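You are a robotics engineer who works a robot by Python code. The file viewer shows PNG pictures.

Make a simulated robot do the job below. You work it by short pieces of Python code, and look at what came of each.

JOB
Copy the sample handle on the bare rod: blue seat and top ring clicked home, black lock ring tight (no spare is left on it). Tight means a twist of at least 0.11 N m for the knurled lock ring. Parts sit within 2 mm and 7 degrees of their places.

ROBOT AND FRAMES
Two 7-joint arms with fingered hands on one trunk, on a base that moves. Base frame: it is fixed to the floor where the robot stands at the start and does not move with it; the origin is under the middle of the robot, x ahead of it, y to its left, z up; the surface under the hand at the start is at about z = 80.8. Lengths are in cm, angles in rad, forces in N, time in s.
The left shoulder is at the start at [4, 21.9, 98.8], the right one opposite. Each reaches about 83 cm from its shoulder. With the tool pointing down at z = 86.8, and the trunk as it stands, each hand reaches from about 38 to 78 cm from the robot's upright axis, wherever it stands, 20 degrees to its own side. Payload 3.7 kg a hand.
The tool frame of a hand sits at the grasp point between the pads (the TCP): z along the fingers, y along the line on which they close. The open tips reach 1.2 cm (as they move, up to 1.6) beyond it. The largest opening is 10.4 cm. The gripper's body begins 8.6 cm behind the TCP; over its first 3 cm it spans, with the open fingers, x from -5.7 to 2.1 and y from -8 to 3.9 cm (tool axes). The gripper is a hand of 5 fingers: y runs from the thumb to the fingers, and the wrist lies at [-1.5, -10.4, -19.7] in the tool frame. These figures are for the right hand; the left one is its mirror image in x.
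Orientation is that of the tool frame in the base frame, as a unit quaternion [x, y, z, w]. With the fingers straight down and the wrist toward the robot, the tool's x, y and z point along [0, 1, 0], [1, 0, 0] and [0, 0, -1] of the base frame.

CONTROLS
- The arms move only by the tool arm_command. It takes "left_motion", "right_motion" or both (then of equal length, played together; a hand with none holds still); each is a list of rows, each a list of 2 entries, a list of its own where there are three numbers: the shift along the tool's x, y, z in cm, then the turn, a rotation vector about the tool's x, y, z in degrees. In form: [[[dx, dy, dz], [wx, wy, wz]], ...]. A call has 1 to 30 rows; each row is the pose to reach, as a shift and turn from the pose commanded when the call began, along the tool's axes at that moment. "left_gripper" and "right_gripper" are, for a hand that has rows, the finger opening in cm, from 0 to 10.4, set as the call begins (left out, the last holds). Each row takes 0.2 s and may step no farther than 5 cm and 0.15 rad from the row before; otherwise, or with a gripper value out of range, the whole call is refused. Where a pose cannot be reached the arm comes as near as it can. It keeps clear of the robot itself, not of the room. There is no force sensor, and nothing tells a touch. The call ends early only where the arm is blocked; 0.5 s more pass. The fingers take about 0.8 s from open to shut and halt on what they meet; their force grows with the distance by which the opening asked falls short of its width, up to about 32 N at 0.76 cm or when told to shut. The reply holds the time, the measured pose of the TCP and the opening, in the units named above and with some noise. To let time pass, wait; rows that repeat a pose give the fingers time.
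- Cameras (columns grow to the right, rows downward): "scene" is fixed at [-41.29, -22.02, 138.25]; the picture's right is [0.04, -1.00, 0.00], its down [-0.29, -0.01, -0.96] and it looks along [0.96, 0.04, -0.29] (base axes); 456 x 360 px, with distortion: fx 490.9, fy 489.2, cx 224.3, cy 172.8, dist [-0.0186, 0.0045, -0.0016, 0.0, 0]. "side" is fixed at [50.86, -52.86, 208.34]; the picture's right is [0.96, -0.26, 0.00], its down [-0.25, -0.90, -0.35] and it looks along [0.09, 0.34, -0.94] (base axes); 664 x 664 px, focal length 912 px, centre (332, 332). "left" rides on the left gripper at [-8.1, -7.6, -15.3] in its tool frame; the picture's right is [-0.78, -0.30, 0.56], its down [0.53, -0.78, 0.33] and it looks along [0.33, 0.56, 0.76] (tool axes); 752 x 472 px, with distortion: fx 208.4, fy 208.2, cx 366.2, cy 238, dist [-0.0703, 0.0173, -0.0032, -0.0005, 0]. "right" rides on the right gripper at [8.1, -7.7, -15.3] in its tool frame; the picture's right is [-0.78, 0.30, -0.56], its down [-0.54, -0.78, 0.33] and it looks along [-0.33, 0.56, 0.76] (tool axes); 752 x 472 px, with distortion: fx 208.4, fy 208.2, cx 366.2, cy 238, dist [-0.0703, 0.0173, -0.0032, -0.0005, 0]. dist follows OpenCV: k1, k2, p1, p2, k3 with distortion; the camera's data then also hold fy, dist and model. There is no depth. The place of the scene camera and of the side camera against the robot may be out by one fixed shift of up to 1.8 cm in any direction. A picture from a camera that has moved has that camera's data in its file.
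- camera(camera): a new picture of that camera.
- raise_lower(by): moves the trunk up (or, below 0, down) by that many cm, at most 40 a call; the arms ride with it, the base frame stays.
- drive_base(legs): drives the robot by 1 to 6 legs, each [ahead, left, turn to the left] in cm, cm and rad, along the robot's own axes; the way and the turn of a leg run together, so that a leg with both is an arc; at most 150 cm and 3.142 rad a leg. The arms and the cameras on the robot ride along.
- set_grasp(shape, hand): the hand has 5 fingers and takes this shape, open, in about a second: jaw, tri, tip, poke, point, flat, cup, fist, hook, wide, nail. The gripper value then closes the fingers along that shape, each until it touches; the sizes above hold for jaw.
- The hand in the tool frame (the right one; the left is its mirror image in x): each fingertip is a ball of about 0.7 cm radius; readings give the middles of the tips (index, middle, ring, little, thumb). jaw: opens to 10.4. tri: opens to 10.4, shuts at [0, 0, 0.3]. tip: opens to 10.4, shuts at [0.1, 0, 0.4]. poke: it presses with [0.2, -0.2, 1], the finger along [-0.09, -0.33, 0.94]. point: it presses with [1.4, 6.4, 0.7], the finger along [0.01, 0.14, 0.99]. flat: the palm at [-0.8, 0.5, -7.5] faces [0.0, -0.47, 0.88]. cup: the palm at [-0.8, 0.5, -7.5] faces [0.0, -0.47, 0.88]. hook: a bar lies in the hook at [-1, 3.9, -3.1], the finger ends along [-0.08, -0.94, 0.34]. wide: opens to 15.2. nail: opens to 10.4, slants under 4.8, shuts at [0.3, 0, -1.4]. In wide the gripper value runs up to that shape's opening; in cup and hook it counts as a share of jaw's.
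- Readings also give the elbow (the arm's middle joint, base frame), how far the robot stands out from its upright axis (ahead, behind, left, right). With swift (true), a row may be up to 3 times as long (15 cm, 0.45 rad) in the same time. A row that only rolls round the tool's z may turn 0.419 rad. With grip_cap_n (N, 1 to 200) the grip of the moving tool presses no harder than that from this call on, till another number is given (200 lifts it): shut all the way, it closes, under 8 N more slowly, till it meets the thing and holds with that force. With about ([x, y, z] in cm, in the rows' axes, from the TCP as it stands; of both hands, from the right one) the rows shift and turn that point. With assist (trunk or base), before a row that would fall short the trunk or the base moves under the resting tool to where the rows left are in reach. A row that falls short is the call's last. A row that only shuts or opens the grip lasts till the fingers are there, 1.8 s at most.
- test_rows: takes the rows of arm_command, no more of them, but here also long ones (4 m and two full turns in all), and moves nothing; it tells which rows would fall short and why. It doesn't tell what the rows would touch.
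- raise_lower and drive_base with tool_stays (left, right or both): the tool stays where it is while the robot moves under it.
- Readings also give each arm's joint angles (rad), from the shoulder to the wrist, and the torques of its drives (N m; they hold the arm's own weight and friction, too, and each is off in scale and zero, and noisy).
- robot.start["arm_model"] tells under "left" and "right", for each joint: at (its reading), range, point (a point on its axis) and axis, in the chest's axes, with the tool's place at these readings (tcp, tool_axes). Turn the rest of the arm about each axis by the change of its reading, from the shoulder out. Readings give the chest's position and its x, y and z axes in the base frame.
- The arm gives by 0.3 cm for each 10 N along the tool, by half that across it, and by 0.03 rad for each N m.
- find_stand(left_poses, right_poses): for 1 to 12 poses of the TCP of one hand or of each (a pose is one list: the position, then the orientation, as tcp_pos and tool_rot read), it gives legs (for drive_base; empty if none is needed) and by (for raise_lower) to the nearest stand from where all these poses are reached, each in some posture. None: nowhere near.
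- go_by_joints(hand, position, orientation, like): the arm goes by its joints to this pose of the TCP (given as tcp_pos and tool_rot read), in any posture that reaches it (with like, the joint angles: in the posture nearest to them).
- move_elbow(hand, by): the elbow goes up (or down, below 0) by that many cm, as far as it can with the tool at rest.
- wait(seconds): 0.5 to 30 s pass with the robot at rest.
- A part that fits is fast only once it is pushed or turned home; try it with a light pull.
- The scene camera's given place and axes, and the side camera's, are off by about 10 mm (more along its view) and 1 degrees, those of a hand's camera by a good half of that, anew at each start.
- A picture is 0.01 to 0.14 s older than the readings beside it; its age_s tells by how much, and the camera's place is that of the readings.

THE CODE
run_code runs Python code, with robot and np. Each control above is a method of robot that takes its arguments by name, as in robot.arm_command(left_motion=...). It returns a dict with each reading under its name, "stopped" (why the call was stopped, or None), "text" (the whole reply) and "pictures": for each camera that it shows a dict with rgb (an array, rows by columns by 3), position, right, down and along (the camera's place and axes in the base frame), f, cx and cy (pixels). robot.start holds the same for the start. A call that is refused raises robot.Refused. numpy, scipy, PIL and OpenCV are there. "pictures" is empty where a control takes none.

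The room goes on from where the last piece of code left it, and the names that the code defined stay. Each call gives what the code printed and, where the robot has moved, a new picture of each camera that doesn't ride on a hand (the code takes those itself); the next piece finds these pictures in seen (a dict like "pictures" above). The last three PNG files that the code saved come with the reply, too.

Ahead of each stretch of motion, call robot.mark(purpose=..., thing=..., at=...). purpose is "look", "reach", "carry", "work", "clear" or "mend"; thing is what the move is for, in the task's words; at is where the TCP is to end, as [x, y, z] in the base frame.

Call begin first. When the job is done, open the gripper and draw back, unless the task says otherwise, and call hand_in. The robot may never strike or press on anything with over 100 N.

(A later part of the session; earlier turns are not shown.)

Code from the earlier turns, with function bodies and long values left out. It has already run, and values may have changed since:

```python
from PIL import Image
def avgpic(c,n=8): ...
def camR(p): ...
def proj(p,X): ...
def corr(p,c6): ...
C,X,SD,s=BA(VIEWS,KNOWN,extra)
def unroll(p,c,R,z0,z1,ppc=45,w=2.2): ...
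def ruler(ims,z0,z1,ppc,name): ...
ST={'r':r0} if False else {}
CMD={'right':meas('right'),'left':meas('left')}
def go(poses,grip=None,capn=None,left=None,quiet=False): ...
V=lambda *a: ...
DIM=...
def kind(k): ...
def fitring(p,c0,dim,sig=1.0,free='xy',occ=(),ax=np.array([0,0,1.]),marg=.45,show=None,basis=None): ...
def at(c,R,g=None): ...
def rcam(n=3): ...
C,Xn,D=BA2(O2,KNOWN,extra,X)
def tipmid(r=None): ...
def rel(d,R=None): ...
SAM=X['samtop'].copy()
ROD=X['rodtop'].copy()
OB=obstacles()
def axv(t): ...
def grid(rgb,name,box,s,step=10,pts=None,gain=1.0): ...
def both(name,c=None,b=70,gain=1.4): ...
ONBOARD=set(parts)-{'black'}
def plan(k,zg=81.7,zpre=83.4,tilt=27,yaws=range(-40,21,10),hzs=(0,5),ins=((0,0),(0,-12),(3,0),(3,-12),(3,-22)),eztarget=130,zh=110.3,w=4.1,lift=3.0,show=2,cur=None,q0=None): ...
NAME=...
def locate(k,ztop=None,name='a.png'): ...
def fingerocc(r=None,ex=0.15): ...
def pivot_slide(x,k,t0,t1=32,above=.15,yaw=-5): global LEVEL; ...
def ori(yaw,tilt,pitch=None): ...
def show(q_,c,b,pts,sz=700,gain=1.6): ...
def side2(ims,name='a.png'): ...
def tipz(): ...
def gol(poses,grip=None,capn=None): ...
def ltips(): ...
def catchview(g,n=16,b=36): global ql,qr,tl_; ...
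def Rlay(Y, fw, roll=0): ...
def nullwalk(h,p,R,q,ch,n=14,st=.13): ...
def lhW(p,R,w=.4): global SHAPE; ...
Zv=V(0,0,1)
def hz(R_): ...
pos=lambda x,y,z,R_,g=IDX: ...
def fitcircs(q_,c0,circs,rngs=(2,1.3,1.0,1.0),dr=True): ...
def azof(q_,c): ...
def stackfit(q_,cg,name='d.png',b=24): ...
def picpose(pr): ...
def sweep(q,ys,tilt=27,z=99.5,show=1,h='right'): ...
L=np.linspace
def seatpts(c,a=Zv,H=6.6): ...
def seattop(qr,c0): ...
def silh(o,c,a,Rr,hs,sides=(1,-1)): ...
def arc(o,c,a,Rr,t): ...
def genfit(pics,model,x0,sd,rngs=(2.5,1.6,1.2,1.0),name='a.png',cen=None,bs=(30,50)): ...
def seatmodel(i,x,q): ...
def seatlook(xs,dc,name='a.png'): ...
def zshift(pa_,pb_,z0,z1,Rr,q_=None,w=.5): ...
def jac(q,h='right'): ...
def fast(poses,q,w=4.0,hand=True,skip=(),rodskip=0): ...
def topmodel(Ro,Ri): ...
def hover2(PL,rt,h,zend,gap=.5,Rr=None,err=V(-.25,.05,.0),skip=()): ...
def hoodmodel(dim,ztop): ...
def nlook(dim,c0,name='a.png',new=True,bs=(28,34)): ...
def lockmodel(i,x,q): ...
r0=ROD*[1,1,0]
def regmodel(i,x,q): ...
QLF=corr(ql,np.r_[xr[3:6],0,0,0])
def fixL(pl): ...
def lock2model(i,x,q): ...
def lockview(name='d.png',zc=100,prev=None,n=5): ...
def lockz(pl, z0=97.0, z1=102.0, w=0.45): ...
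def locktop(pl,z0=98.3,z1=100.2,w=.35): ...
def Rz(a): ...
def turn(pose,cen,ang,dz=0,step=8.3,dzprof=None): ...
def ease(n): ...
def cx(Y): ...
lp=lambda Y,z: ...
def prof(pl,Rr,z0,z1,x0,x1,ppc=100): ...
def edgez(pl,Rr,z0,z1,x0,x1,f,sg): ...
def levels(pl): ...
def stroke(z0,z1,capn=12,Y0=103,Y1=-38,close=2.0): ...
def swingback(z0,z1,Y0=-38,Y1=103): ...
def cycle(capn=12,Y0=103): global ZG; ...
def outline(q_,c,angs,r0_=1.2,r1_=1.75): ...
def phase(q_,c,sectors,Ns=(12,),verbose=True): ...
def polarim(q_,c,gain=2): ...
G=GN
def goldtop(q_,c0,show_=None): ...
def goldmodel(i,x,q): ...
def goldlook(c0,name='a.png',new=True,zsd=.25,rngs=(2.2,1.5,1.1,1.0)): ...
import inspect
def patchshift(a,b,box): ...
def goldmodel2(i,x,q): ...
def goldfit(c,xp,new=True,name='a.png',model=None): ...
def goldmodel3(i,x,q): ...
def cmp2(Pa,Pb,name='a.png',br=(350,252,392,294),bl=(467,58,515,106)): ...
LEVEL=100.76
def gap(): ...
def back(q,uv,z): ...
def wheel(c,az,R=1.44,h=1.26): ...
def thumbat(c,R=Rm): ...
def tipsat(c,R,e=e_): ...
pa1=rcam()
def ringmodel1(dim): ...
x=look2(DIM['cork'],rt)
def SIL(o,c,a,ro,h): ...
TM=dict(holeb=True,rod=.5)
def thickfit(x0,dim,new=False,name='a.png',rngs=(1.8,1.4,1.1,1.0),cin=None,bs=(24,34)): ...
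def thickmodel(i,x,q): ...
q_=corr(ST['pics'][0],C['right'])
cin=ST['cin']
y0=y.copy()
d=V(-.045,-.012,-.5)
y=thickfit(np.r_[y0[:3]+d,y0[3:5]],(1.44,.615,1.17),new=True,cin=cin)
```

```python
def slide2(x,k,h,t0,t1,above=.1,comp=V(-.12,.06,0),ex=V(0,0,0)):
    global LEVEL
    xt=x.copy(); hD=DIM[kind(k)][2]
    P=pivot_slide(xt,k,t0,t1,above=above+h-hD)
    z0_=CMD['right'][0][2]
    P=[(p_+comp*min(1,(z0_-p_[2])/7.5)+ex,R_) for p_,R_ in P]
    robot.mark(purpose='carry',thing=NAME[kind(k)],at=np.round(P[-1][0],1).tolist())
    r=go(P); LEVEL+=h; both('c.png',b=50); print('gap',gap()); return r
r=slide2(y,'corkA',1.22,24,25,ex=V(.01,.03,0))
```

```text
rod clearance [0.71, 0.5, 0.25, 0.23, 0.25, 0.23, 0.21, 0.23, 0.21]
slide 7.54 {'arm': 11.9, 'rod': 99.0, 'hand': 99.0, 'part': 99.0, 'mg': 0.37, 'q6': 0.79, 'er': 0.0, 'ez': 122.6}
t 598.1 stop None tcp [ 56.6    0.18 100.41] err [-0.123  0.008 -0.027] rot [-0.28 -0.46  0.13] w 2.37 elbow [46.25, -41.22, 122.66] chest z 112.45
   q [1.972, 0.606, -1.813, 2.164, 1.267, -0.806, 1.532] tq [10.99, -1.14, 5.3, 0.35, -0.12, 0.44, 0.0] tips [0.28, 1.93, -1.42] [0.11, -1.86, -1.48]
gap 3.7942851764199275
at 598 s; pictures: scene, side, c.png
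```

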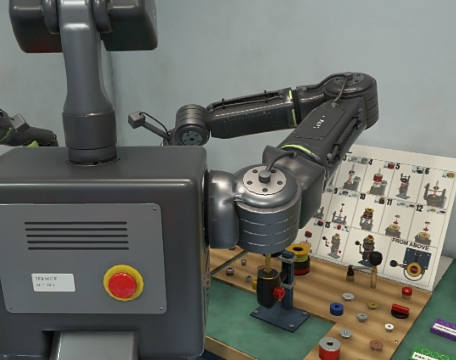

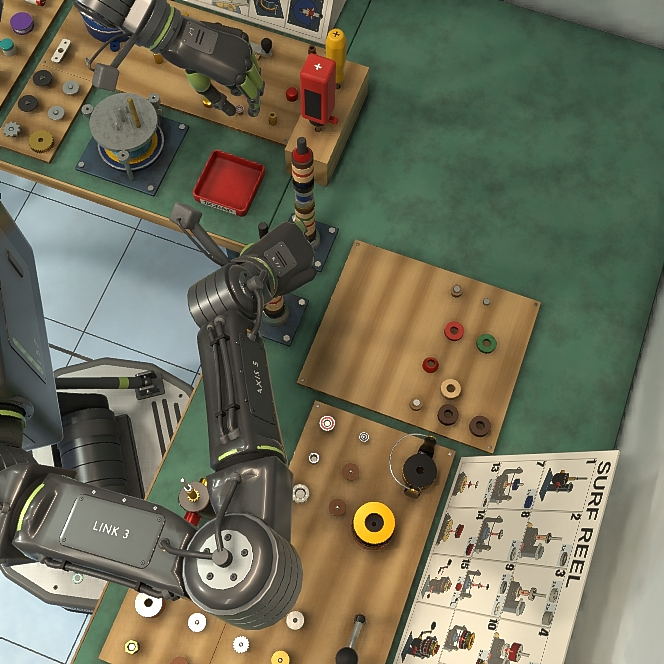

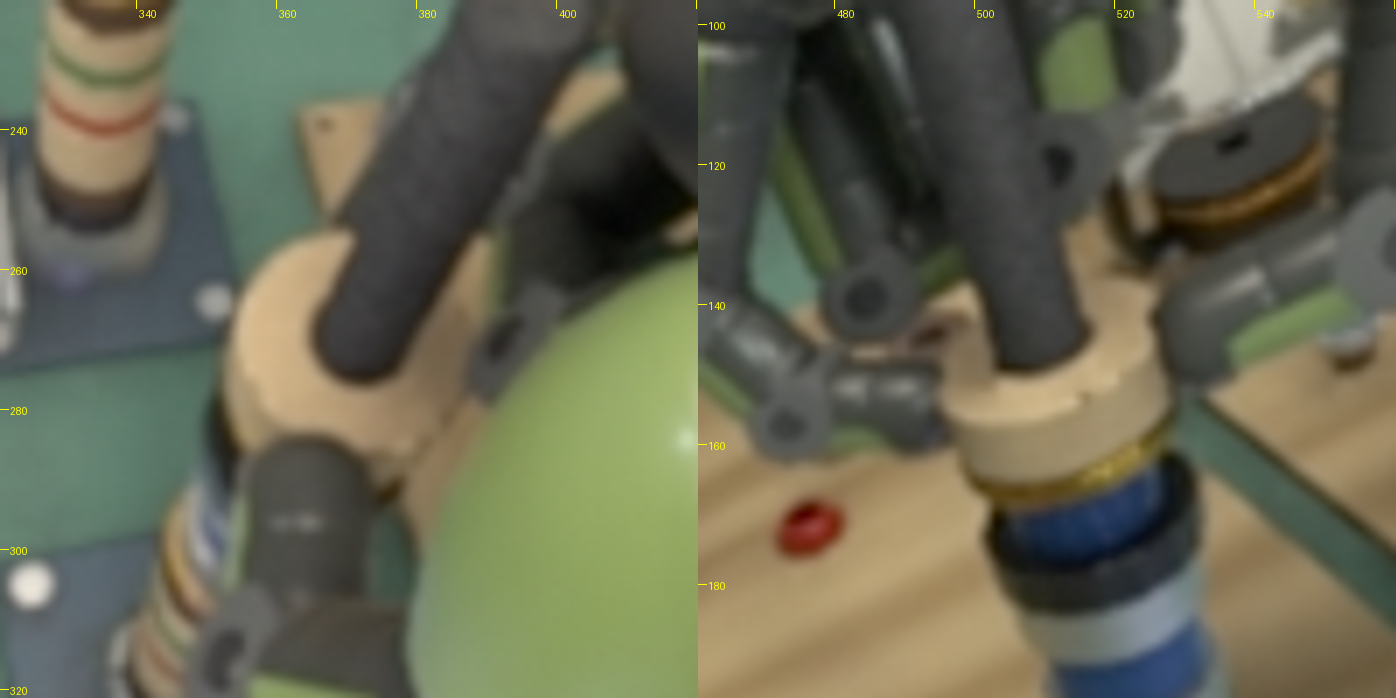

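```python
ONBOARD.discard('corkA'); print(LEVEL)
def stackob():
    zs=np.arange(100.0,LEVEL-1.2,.5); return np.c_[np.tile(ROD[:2],(len(zs),1)),zs,np.full(len(zs),1.47)]
OBR0=OB['rod'].copy(); OB['rod']=np.r_[OBR0,stackob()]
PL=plan('red1',yr=22,zg=81.35,zpre=83.0,tilt=10,yaws=range(-10,41,10),hzs=(0,4),ins=((0,0),(3,0),(3,-12)),eztarget=125,w=4.1,show=4)
print([np.round(p_[0],1).tolist() for p_ in PL['pb']])
```

```text
101.98
red1 cost 51.5 yaw 0 hz 0 side 0 dy 0 {'arm': 4.1, 'rod': 2.9, 'hand': 9.6, 'part': 0.53, 'mg': 0.36, 'q6': 0.64, 'er': 0.0, 'ez': 111.1} {'arm': 4.5, 'rod': 3.8, 'hand': 9.9, 'part': 1.37, 'mg': 0.5, 'q6': 0.65, 'er': 0.0, 'ez': 129.4}
red1 cost 51.8 yaw 0 hz 0 side 3 dy -12 {'arm': 4.1, 'rod': 2.9, 'hand': 9.6, 'part': 0.53, 'mg': 0.36, 'q6': 0.64, 'er': 0.0, 'ez': 111.1} {'arm': 4.5, 'rod': 4.7, 'hand': 9.9, 'part': 1.38, 'mg': 0.5, 'q6': 0.65, 'er': 0.0, 'ez': 129.1}
red1 cost 52.7 yaw 0 hz 4 side 0 dy 0 {'arm': 4.1, 'rod': 3.5, 'hand': 9.6, 'part': 0.53, 'mg': 0.36, 'q6': 0.64, 'er': 0.0, 'ez': 111.2} {'arm': 4.6, 'rod': 3.8, 'hand': 9.9, 'part': 1.37, 'mg': 0.5, 'q6': 0.65, 'er': 0.0, 'ez': 129.5}
red1 cost 53.0 yaw 0 hz 4 side 3 dy -12 {'arm': 4.1, 'rod': 3.5, 'hand': 9.6, 'part': 0.53, 'mg': 0.36, 'q6': 0.64, 'er': 0.0, 'ez': 111.2} {'arm': 4.6, 'rod': 4.7, 'hand': 9.9, 'part': 1.38, 'mg': 0.5, 'q6': 0.65, 'er': 0.0, 'ez': 129.2}
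[[57.1, -0.7, 100.6], [57.9, -2.3, 100.7], [60.0, -3.8, 100.1], [62.6, -5.1, 98.9], [65.2, -5.8, 97.0], [67.8, -6.4, 95.2], [70.3, -7.0, 93.3], [72.9, -7.7, 91.4], [75.5, -8.3, 89.5], [78.1, -8.9, 87.6], [80.6, -9.6, 85.8], [82.0, -9.9, 84.0], [82.1, -9.9, 82.3], [82.1, -9.9, 81.5]]
at 598 s; pictures: none, as the robot has not moved
```

```python
k='red1'
def reach2(PL,w=4.1):
    k=PL['k']; assert PL['a']['er']<.2 and PL['a']['arm']>2 and PL['a']['rod']>1.2
    robot.mark(purpose='reach',thing=NAME[kind(k)],at=np.round(at(V(*X[k][:2],PL['zg']),PL['R'])[0],1).tolist())
    return go([CMD['right']]+PL['pb'],grip=w,capn=8)
r=reach2(PL)
cc=locate(k); print('tipz',tipz(),tipmid())
def stackcmp(z0=97,z1=109.5,name='b.png',R=1.45):
    pl=fixL(avgpic('left',4)); ruler([unroll(pl,ROD,R,z0,z1,60),unroll(pl,V(*SAM[:2],0),R,z0,z1,60)],z0,z1,60,name)
stackcmp()
```

```text
t 602.1 stop None tcp [81.8  -9.87 81.61] err [-0.288  0.052  0.081] rot [-0.18 -0.07 -0.09] w 4.32 elbow [51.68, -33.41, 112.21] chest z 112.57
   q [1.581, 0.33, -2.012, 1.196, 1.154, -0.682, 1.264] tq [17.5, -1.23, 5.14, -0.81, -0.49, 0.33, 0.04] tips [0.07, 2.79, -1.37] [0.05, -2.89, -1.53]
ring [81.965 -9.96  81.5  ] vs map [-0.092 -0.032] vs tips [0.217 0.098] rms 4.4
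tipz 83.04893367947982 [ 81.748 -10.058  83.049]
at 602 s; pictures: scene, side, a.png, b.png
```

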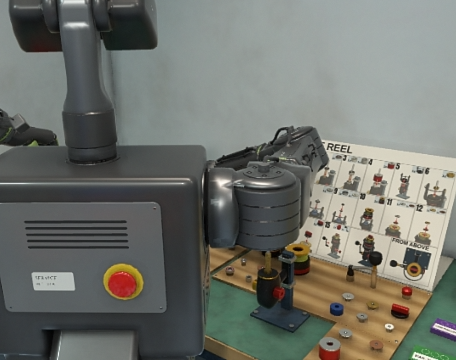

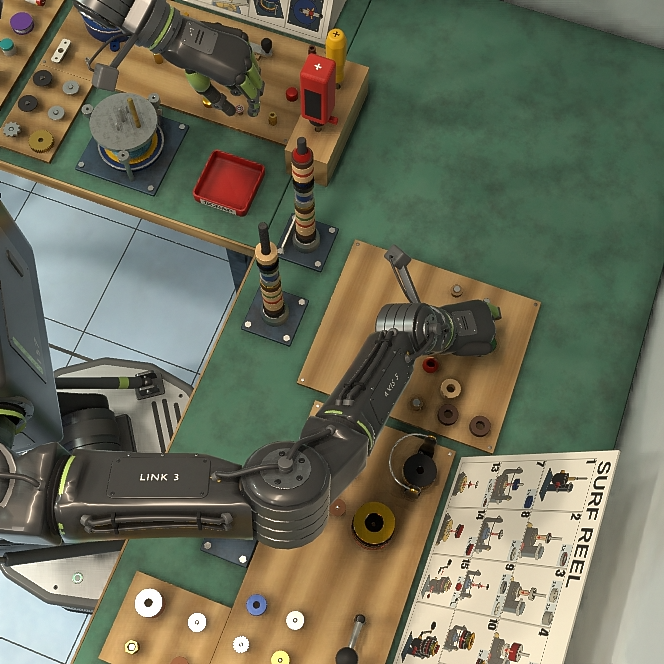

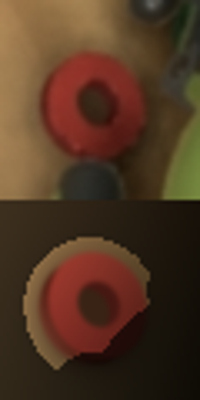

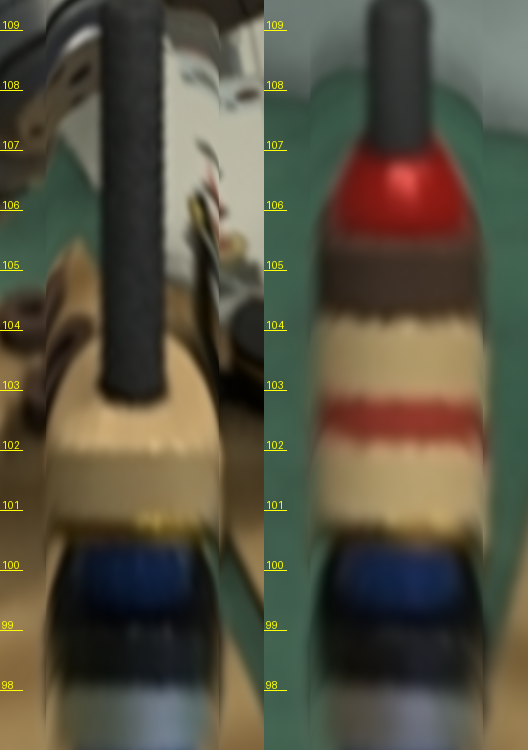

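```python
pp,Rp=picpose(rcam()); tm=pp+Rp@np.array(ST['r']['right_fingertips'])[[0,4]].mean(0); print(tm,tipmid())
tm=(tm+tipmid())/2
d=cc[:2]-tm[:2]+[0,.04]; dz=81.22-tm[2]
r=go([rel([d[0]*.8,d[1]*.8,dz*.5]),rel([d[0],d[1],dz*.85]),rel([d[0],d[1],dz])]); 
def tips_pic(n=3):
    T=np.array(ST['r']['right_fingertips'])[[0,4]].mean(0); o=[]
    for i in range(n):
        pp,Rp=picpose(robot.camera(camera='right')['pictures']['right']); o.append(pp+Rp@T)
    return np.mean(o,0)
print('tips',tipmid(),tips_pic()); cc=locate(k)
grid(rcam()['rgb'],'b.png',(330,235,410,315),9,step=0,gain=1.6)
```

```text
[ 81.96  -10.346  83.286] [ 81.748 -10.058  83.049]
t 603.1 stop None tcp [82.14 -9.7  79.97] err [-0.059 -0.06   0.389] rot [-0.1  -0.15 -0.09] w 4.28 elbow [52.04, -32.28, 111.41] chest z 112.06
   q [1.573, 0.3, -2.051, 1.157, 1.169, -0.646, 1.272] tq [13.38, -1.92, 3.64, -0.12, -0.07, 0.17, -0.07] tips [0.07, 2.79, -1.37] [0.16, -2.86, -1.62]
tips [82.101 -9.844 81.462] [82.056 -9.712 81.476]
ring [81.969 -9.864 81.5  ] vs map [-0.088  0.064] vs tips [-0.131 -0.02 ] rms 3.7
at 603 s; pictures: scene, side, a.png, b.png
```

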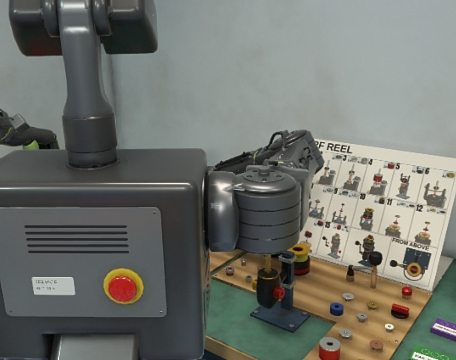

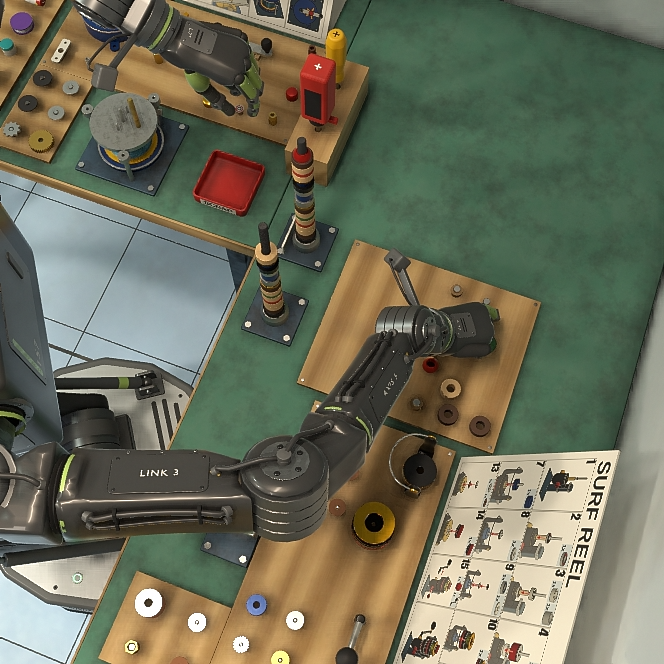

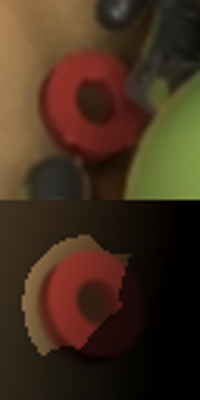

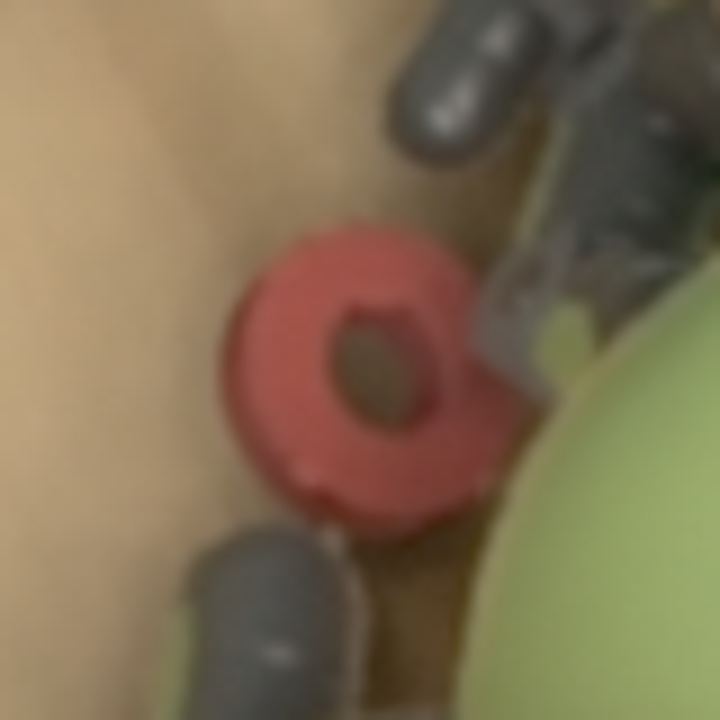

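```python
def inhand(k,dz,pic=None,name='a.png',uv=None,h=None):
    """ring's top centre against the middle of the shut tips; dz = ring top above the tips' middle"""
    dim=DIM[kind(k)]; pr_=pic or avgpic('right',4); q_=corr(pr_,C['right']); pp,Rp=picpose(pr_); g=pp+Rp@G
    c0=back(q_,V(*uv),g[2]+dz) if uv is not None else fitring(q_,V(g[0],g[1],g[2]+dz),dim,.7,'xy',occ=fingerocc())[0]
    az=azof(q_,c0); xg_,pg=fitcircs(q_,c0,[(0,dim[0]-.02,az+np.pi+L(-.1,1.6,24),1),(-dim[2]+.03,dim[0]-.02,az+L(-1.5,-.7,10),1),(0,dim[1],az+L(-1.2,1.2,14),0)])
    c=V(xg_[0],xg_[1],c0[2]); ex,ey=hz(Rp); d=c-g
    print('px',np.round(proj(q_,c)[0],1),'side %.2f along %.2f'%(d@ex,d@ey),'world',np.round(d[:2],2),'tool',np.round(Rp.T@(c-pp),2))
    if name: Image.fromarray(show(q_,c,26,np.r_[pg,[g,pp+Rp@V(.2,1.92,-1.4),pp+Rp@V(.2,-1.95,-1.5)]],700,1.6)).save(name)
    return d,Rp.T@(c-pp)
d,rt=inhand('red1',.05)
```

```text
px [372.5 275.4] side -0.26 along -0.08 world [-0.09 -0.26] tool [ 0.   -0.11 -1.54]
at 603 s; pictures: a.png
```

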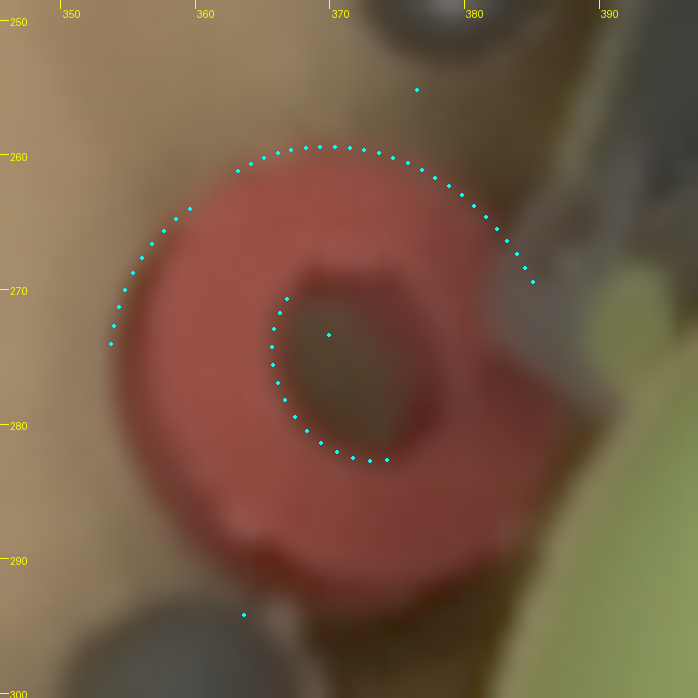

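```python
r=go([rel([-.06,-.2,.08]),rel([-.08,-.27,.06])]); print(tips_pic()); d,rt=inhand('red1',.05)
```

```text
t 603.6 stop None tcp [82.15 -9.7  80.01] err [0.031 0.21  0.369] rot [-0.1  -0.33  0.05] w 4.09 elbow [51.82, -32.53, 111.34] chest z 112.05
   q [1.574, 0.304, -2.051, 1.162, 1.166, -0.646, 1.276] tq [14.19, 1.12, 2.96, -0.41, -0.42, -0.36, -0.19] tips [0.07, 2.79, -1.37] [0.27, -2.84, -1.52]
[82.064 -9.658 81.482]
px [372.2 275.6] side -0.24 along -0.11 world [-0.11 -0.24] tool [ 0.02 -0.14 -1.54]
at 604 s; pictures: scene, side, a.png
```

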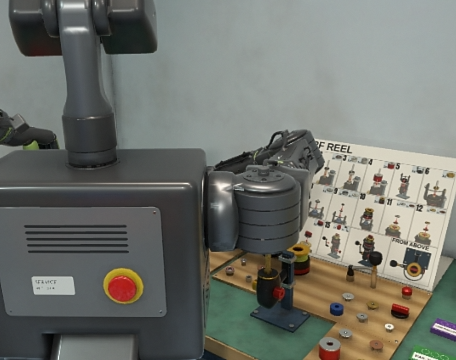

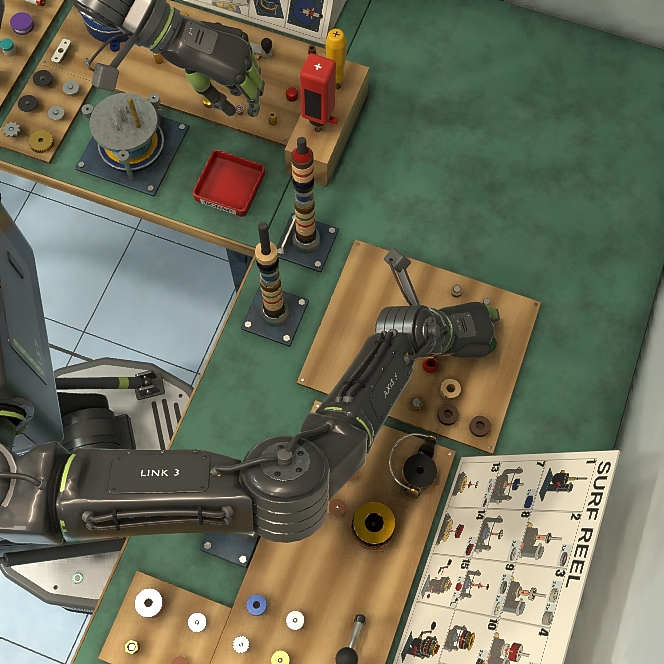

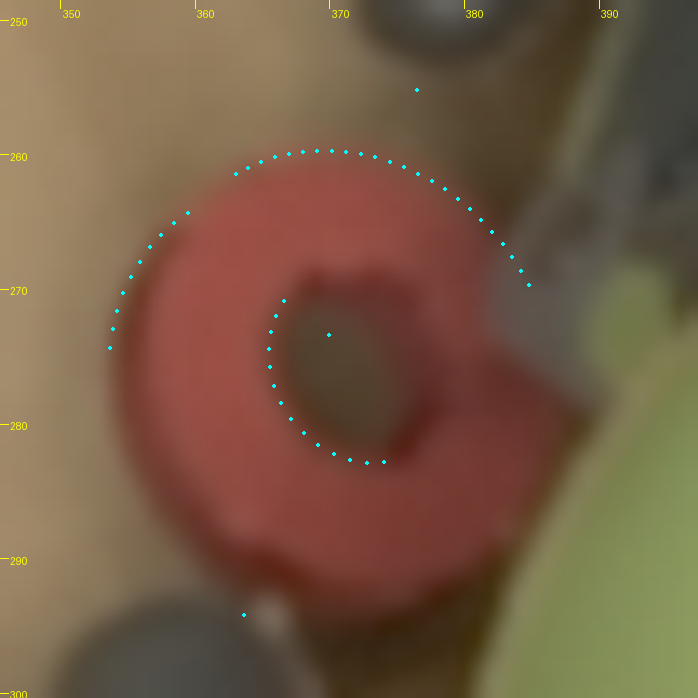

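```python
r=go([rel([0,0,.5]),rel([0,0,.55]),rel([0,0,.16])]); print(tips_pic()); d,rt=inhand('red1',.05)
```

```text
t 604.7 stop None tcp [82.05 -9.82 80.17] err [-0.069  0.09   0.369] rot [-0.18 -0.24 -0.1 ] w 4.09 elbow [51.3, -33.1, 111.43] chest z 112.05
   q [1.576, 0.311, -2.047, 1.171, 1.161, -0.649, 1.276] tq [14.66, -1.11, 4.22, -0.5, -0.25, 0.03, -0.07] tips [0.07, 2.79, -1.37] [-0.05, -2.78, -1.47]
[ 81.882 -10.171  81.442]
px [369.8 273.6] side 0.02 along -0.05 world [-0.05  0.02] tool [ 0.28 -0.08 -1.5 ]
at 605 s; pictures: scene, side, a.png
```

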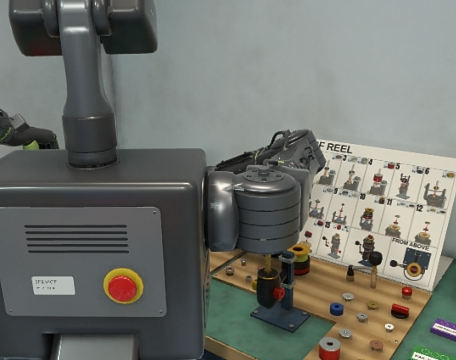

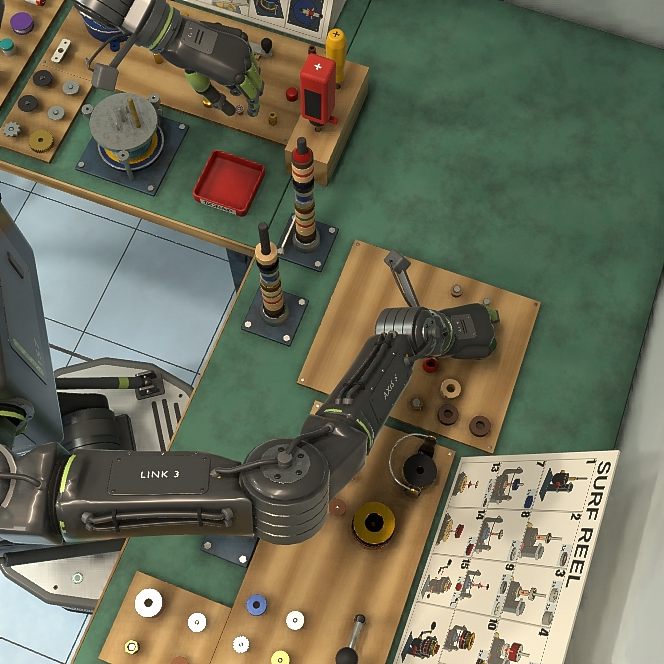

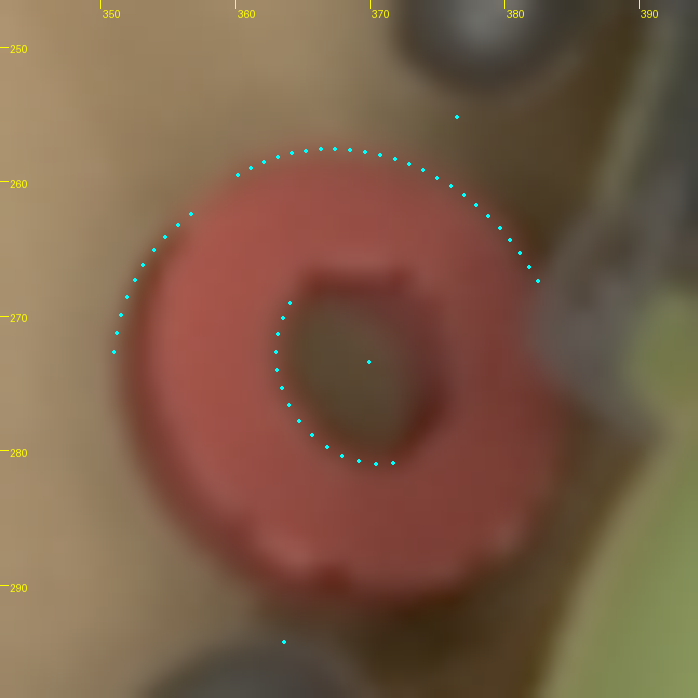

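```python
r=go([CMD['right']]*2,grip=2.2,capn=5); print('gap',gap(),tips_pic()); pa0=rcam()
d,rt=inhand('red1',.05,uv=(369.8,273.4))
```

```text
t 606.2 stop None tcp [82.01 -9.89 80.12] err [-0.109  0.02   0.319] rot [-0.18 -0.24 -0.1 ] w 2.28 elbow [51.71, -32.72, 111.14] chest z 112.05
   q [1.574, 0.311, -2.047, 1.171, 1.161, -0.651, 1.276] tq [15.09, -0.44, 3.76, -0.37, -0.39, 0.17, 0.01] tips [0.3, 1.72, -1.42] [0.22, -2.06, -1.51]
gap 3.7819175030664014 [81.65  -9.876 81.493]
px [370.3 273.9] side -0.03 along -0.05 world [-0.05 -0.03] tool [ 0.23 -0.08 -1.5 ]
at 606 s; pictures: scene, side, a.png
```

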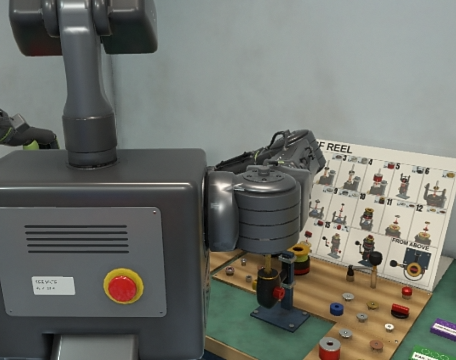

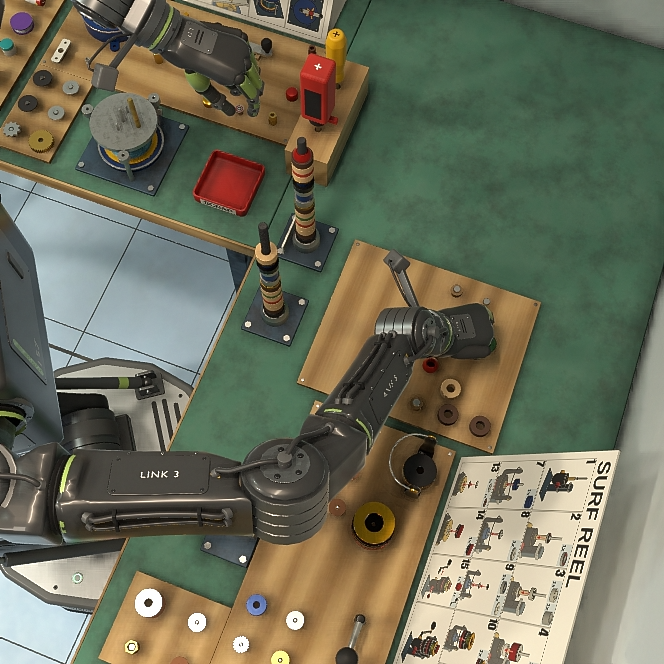

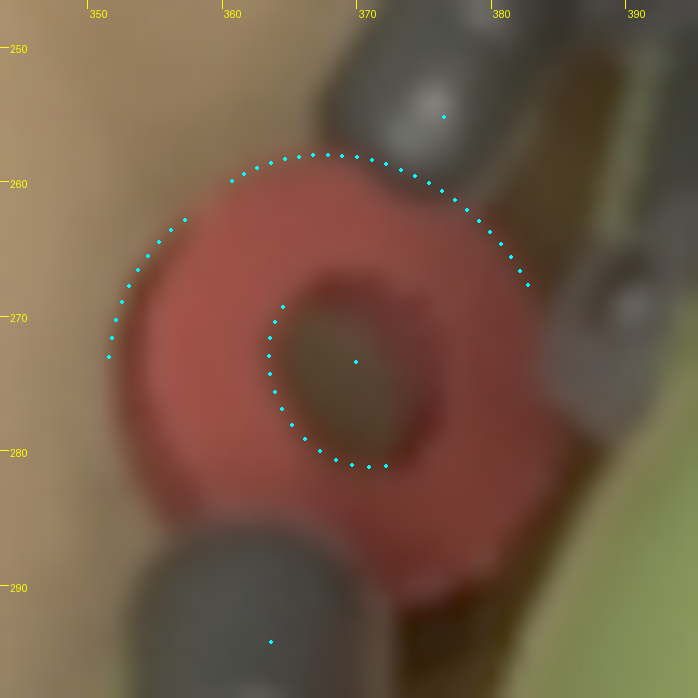

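```python
robot.mark(purpose='carry',thing='red ring',at=np.round(V(ROD[0],ROD[1],LEVEL+.72)-ori(22,22)@rt,1).tolist())
r=go([rel([0,0,.6]),rel([0,0,1.4]),rel([0,0,2.2])]); print('gap',gap())
pa1=rcam()
side2([np.asarray(grid(p_['rgb'],'b.png',(335,240,405,310),10,step=10,gain=1.6))[:698,:698] for p_ in (pa0,pa1)],'b.png')
```

```text
t 607.2 stop None tcp [81.95 -9.81 82.13] err [-0.169  0.1    0.129] rot [-0.26  0.01 -0.08] w 2.3 elbow [51.37, -33.51, 112.28] chest z 112.02
   q [1.609, 0.326, -2.03, 1.206, 1.182, -0.684, 1.262] tq [17.56, -0.32, 5.34, -0.83, -0.3, 0.26, -0.09] tips [0.24, 1.69, -1.27] [0.22, -2.23, -1.52]
gap 3.928014765756361
at 607 s; pictures: scene, side, b.png
```

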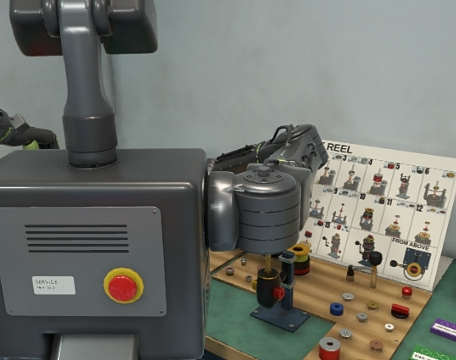

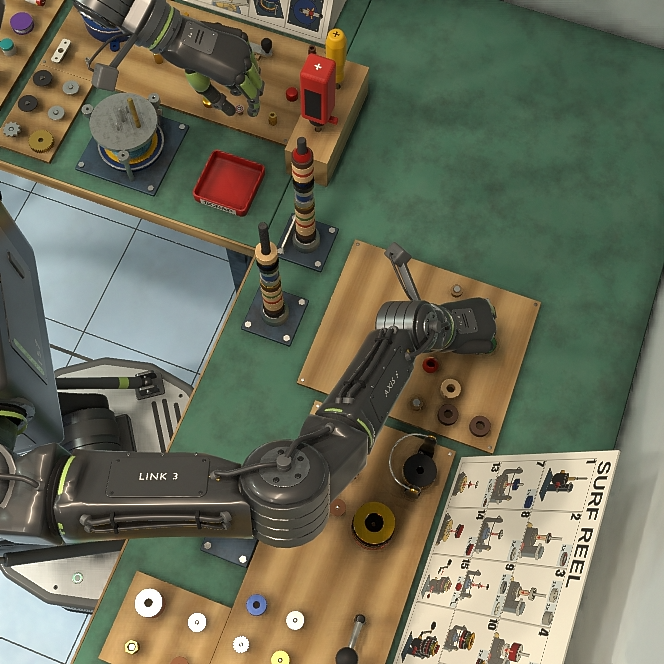

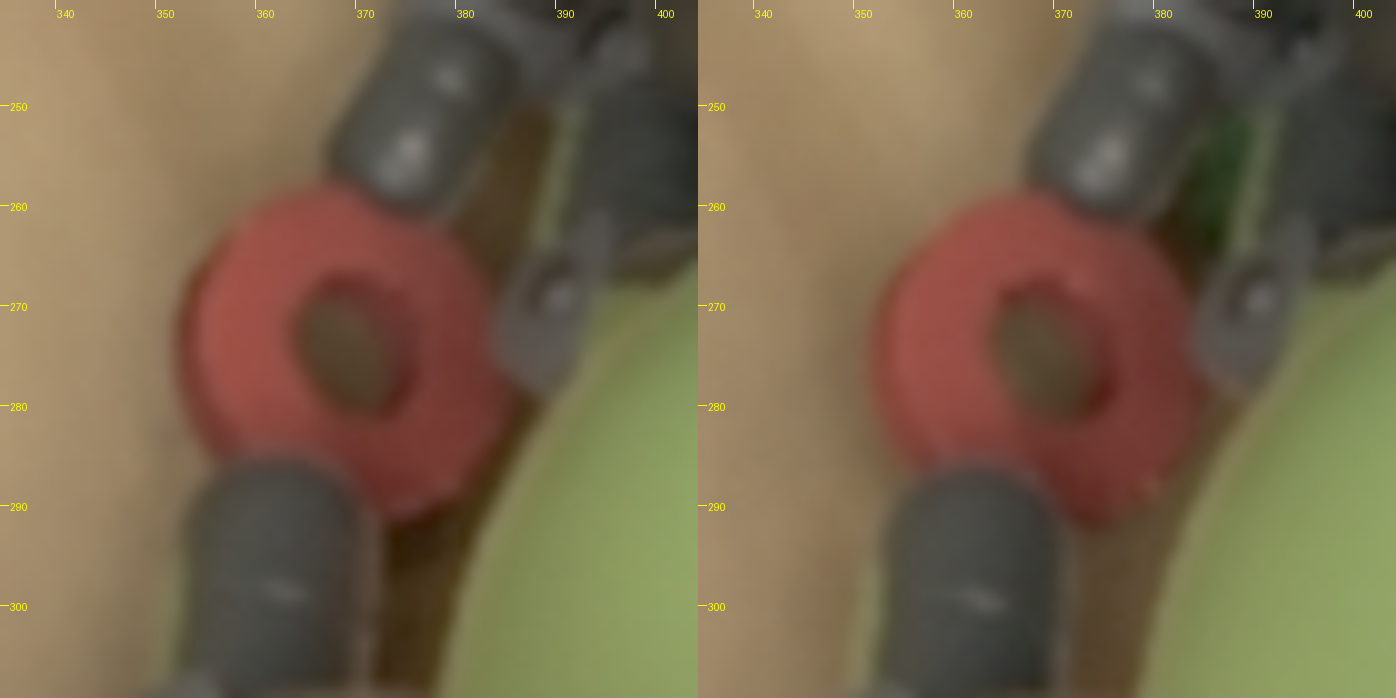

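```python
PL['lift']=1.5; rt=V(.22,-.1,-1.48); h=.72; LEVEL=102.03
r=hover2(PL,rt,h,LEVEL+h,gap=.6,Rr=ori(22,10),err=V(-.15,.1,0))
print('gap',gap())
ST['pics']=(avgpic('right',4),avgpic('left',4))
pp,Rp=picpose(ST['pics'][0]); c0=pp+Rp@rt; print(c0-ROD)
side2([show(corr(ST['pics'][0],C['right']),c0,26,None,700,1.5),show(fixL(ST['pics'][1]),c0,34,arc(QLF['position'],c0,Zv,1.45,L(-3.1,3.1,30))[0],700,1.5)],'b.png')
```

```text
17 {'arm': 5.0, 'rod': 3.9, 'hand': 10.0, 'part': 2.81, 'mg': 0.51, 'q6': 0.69, 'er': 0.0, 'ez': 129.0} over top 2.0
t 611.0 stop None tcp [ 56.88   0.01 108.68] err [-0.22   0.215 -0.032] rot [-0.17  0.08  0.12] w 2.29 elbow [44.53, -37.59, 129.35] chest z 112.39
   q [2.197, 0.475, -1.703, 2.019, 1.581, -1.093, 1.318] tq [11.8, -0.72, 5.55, -2.73, -0.43, 0.17, -0.01] tips [0.24, 1.69, -1.27] [0.22, -2.23, -1.52]
gap 3.928014765756361
[-0.204  0.025  1.05 ]
at 611 s; pictures: scene, side, a.png, b.png
```

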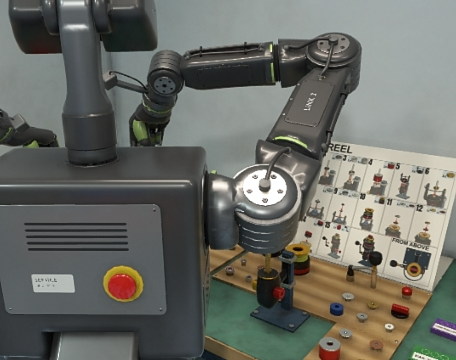

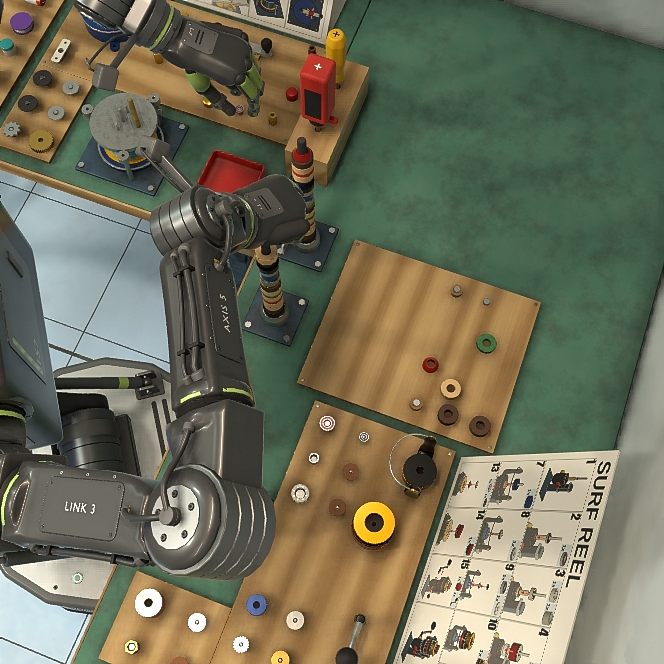

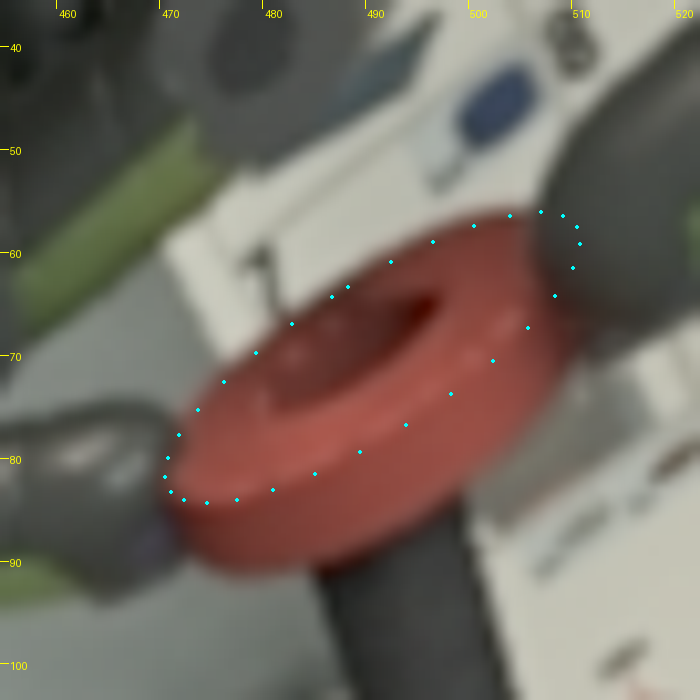

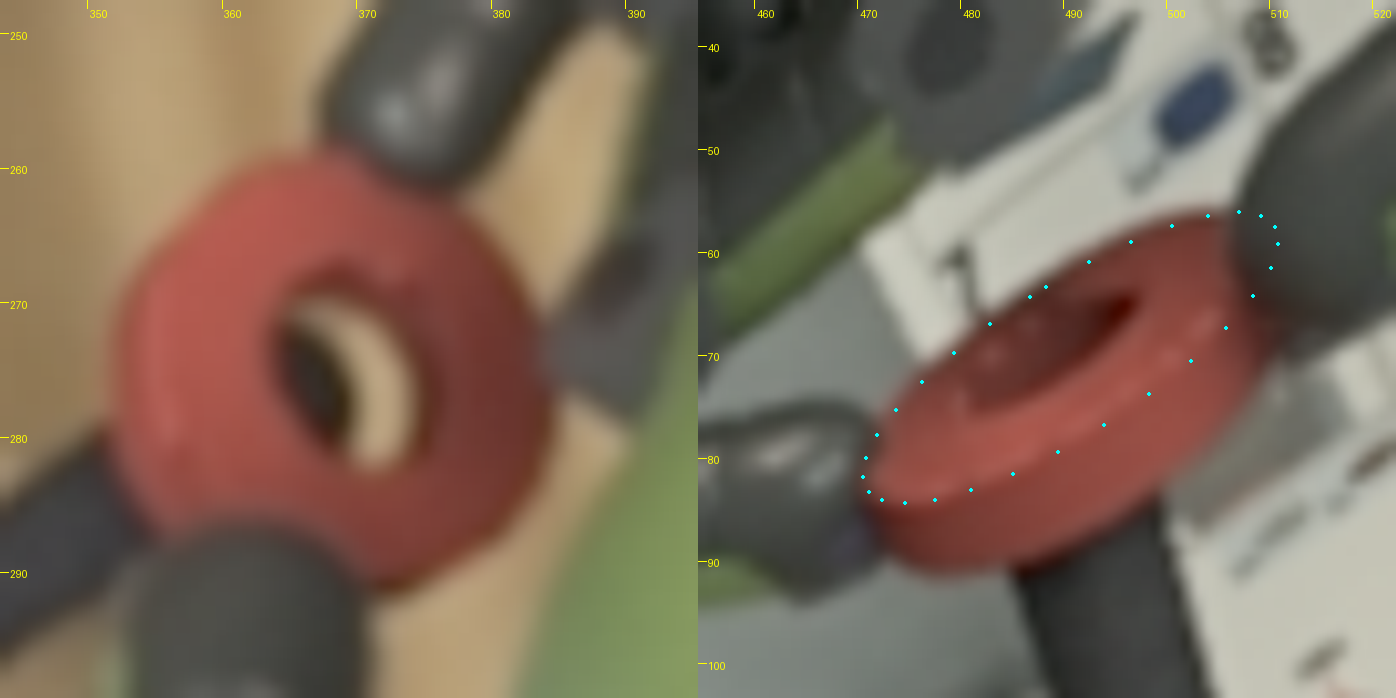

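```python
def fil(o,c,a,Rc,f,th,sg):
    """silhouette of a rounded edge; c: centre of the fillet's centre circle, sg +1 outer edge, -1 edge of the hole"""
    def P(th):
        B=arc(o,c,a,Rc,th)[0]; er=(B-c)/Rc; v=o-B; v/=np.linalg.norm(v,axis=1,keepdims=True)
        ph=np.arctan(-sg*(er*v).sum(1)/(v@a)); return B+f*(sg*np.cos(ph)[:,None]*er+np.sin(ph)[:,None]*a)
    return P(th),P(th+.01)
def redmodel(i,x,q):
    c=x[:3]; a=axv(x[3:5]); o=q['position']; ro,ri,h,rr_=x[5:9]; f=TM['f']; g=TM['g']
    if i==0:
        m=[fil(o,c-f*a,a,ro-f,f,np.r_[L(-2.9,-1.75,16),L(1.75,2.0,4)],1),fil(o,c-(h-f)*a,a,ro-f,f,np.r_[L(-1.45,-.35,16),L(.8,1.45,10)],1),fil(o,c-g*a,a,ri+g,g,L(-1.0,1.0,16),-1)]
        if TM['holeb']: m.append(fil(o,c-(h-g)*a,a,ri+g,g,np.pi+L(-.95,.95,16),-1))
        if TM['rod']: m.append(arc(o,ROD-[0,0,.03],Zv,rr_,np.pi+L(-TM['rod'],TM['rod'],14)))
        if TM.get('sil'): m.append(silh(o,r0,Zv,.55,L(105.5,106.6,8)))
        return m
    return [fil(o,c-f*a,a,ro-f,f,np.pi+L(-1.2,1.3,26),1),fil(o,c-(h-f)*a,a,ro-f,f,L(-1.4,1.3,32),1),fil(o,c-g*a,a,ri+g,g,L(-1.3,1.3,20),-1)]
exec(inspect.getsource(thickfit).replace('def thickfit(','def redfit(').replace('thickmodel','redmodel'))
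TM=dict(holeb=True,rod=.6,f=.14,g=.1,sil=False)
q_=corr(ST['pics'][0],C['right']); cin=camR(q_)@(back(q_,V(370,274),c0[2])-np.array(q_['position']))
for d in ((0,0,0),(.1,0,0),(.1,.1,.1),(.2,0,0)):
    y=redfit(np.r_[c0+V(*d),0,0],(1.45,.62,.72),cin=cin,rngs=(2.2,1.6,1.2,1.0))
```

```text
bottom off [-0.053 -0.113] gap 0.30 tilt [0.2 1.3] dims [1.44 0.63 0.82 0.52] cam [ 0.14 -0.03  0.03] sd [0.018 0.024 0.017] cost 37 [86. 77.]
bottom off [-0.051 -0.115] gap 0.29 tilt [0.1 1.3] dims [1.44 0.63 0.82 0.52] cam [ 0.08  0.03 -0.  ] sd [0.018 0.024 0.017] cost 36 [86. 77.]
bottom off [-0.055 -0.107] gap 0.30 tilt [0.1 1.3] dims [1.45 0.63 0.82 0.52] cam [0.11 0.13 0.02] sd [0.018 0.024 0.017] cost 37 [85. 77.]
bottom off [-0.048 -0.117] gap 0.29 tilt [0.1 1.3] dims [1.44 0.63 0.82 0.52] cam [ 0.03  0.08 -0.03] sd [0.018 0.024 0.017] cost 36 [86. 77.]
at 611 s; pictures: a.png
```

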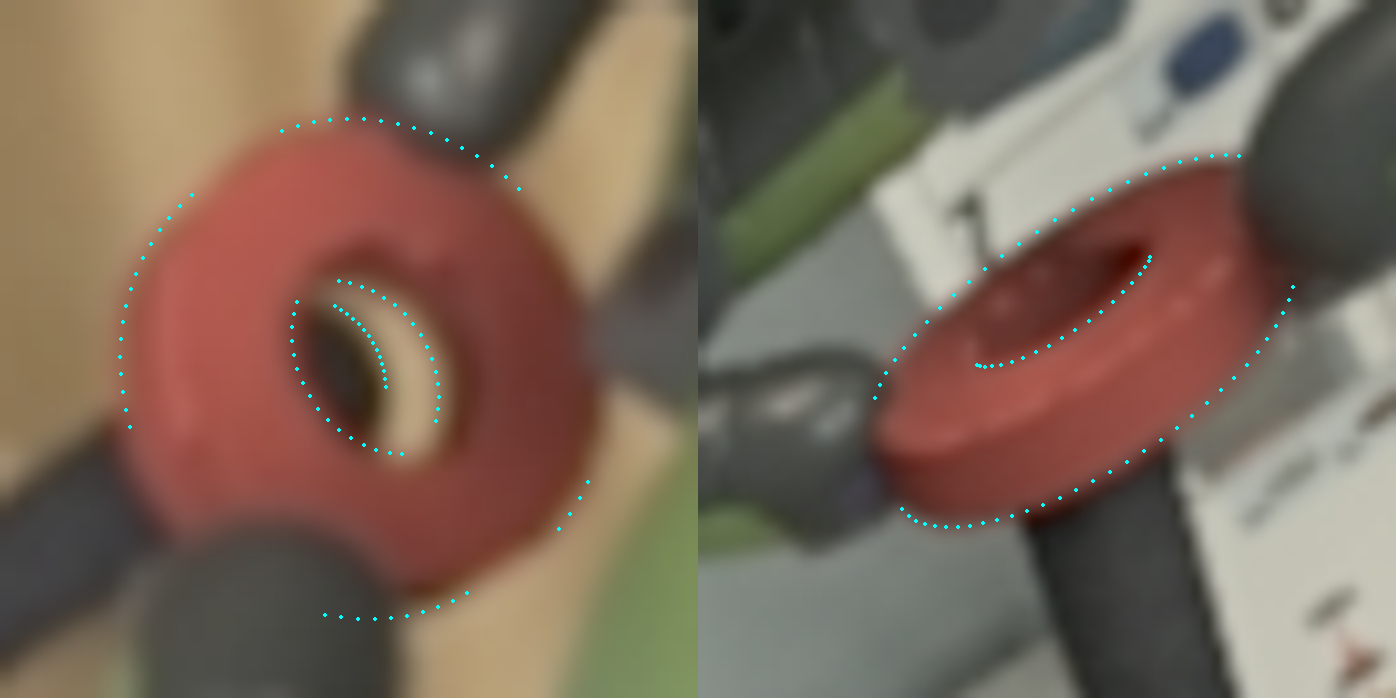

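```python
q_=corr(ST['pics'][0],C['right']); print(np.degrees(azof(q_,c0)))
for z in (107,106,105,104,103): print(z,proj(q_,V(*ROD[:2],z)))
exec(inspect.getsource(redmodel).replace("L(105.5,106.6,8)","L(*TM['sil'],10)"))
exec(inspect.getsource(thickfit).replace('def thickfit(','def redfit(').replace('thickmodel','redmodel').replace('.012,.03,.012','.012,.015,.012'))
for f_,g_ in ((.08,.05),(.12,.1),(.12,.16)):
    TM=dict(holeb=True,rod=.8,f=f_,g=g_,sil=(103.5,105.8))
    y=redfit(np.r_[y[:3],0,0],(1.45,.62,.75),cin=cin,rngs=(2.0,1.6,1.2,1.0),bs=(30,34))
```

```text
167.76232409664576
107 [[358.52  281.409]]
106 [[354.704 283.852]]
105 [[351.176 286.107]]
104 [[347.906 288.195]]
103 [[344.867 290.134]]
bottom off [-0.056 -0.095] gap 0.33 tilt [-0.1  1.3] dims [1.43 0.63 0.77 0.52] cam [-0.07 -0.02  0.04] sd [0.015 0.012 0.013] cost 39 [104.  77.]
bottom off [-0.058 -0.095] gap 0.32 tilt [-0.   1.4] dims [1.44 0.62 0.79 0.52] cam [-0.05 -0.02  0.  ] sd [0.015 0.013 0.013] cost 42 [104.  77.]
bottom off [-0.061 -0.095] gap 0.32 tilt [0.4 1.1] dims [1.44 0.61 0.8  0.52] cam [-0.05 -0.02 -0.02] sd [0.015 0.013 0.013] cost 47 [104.  77.]
at 611 s; pictures: a.png
```

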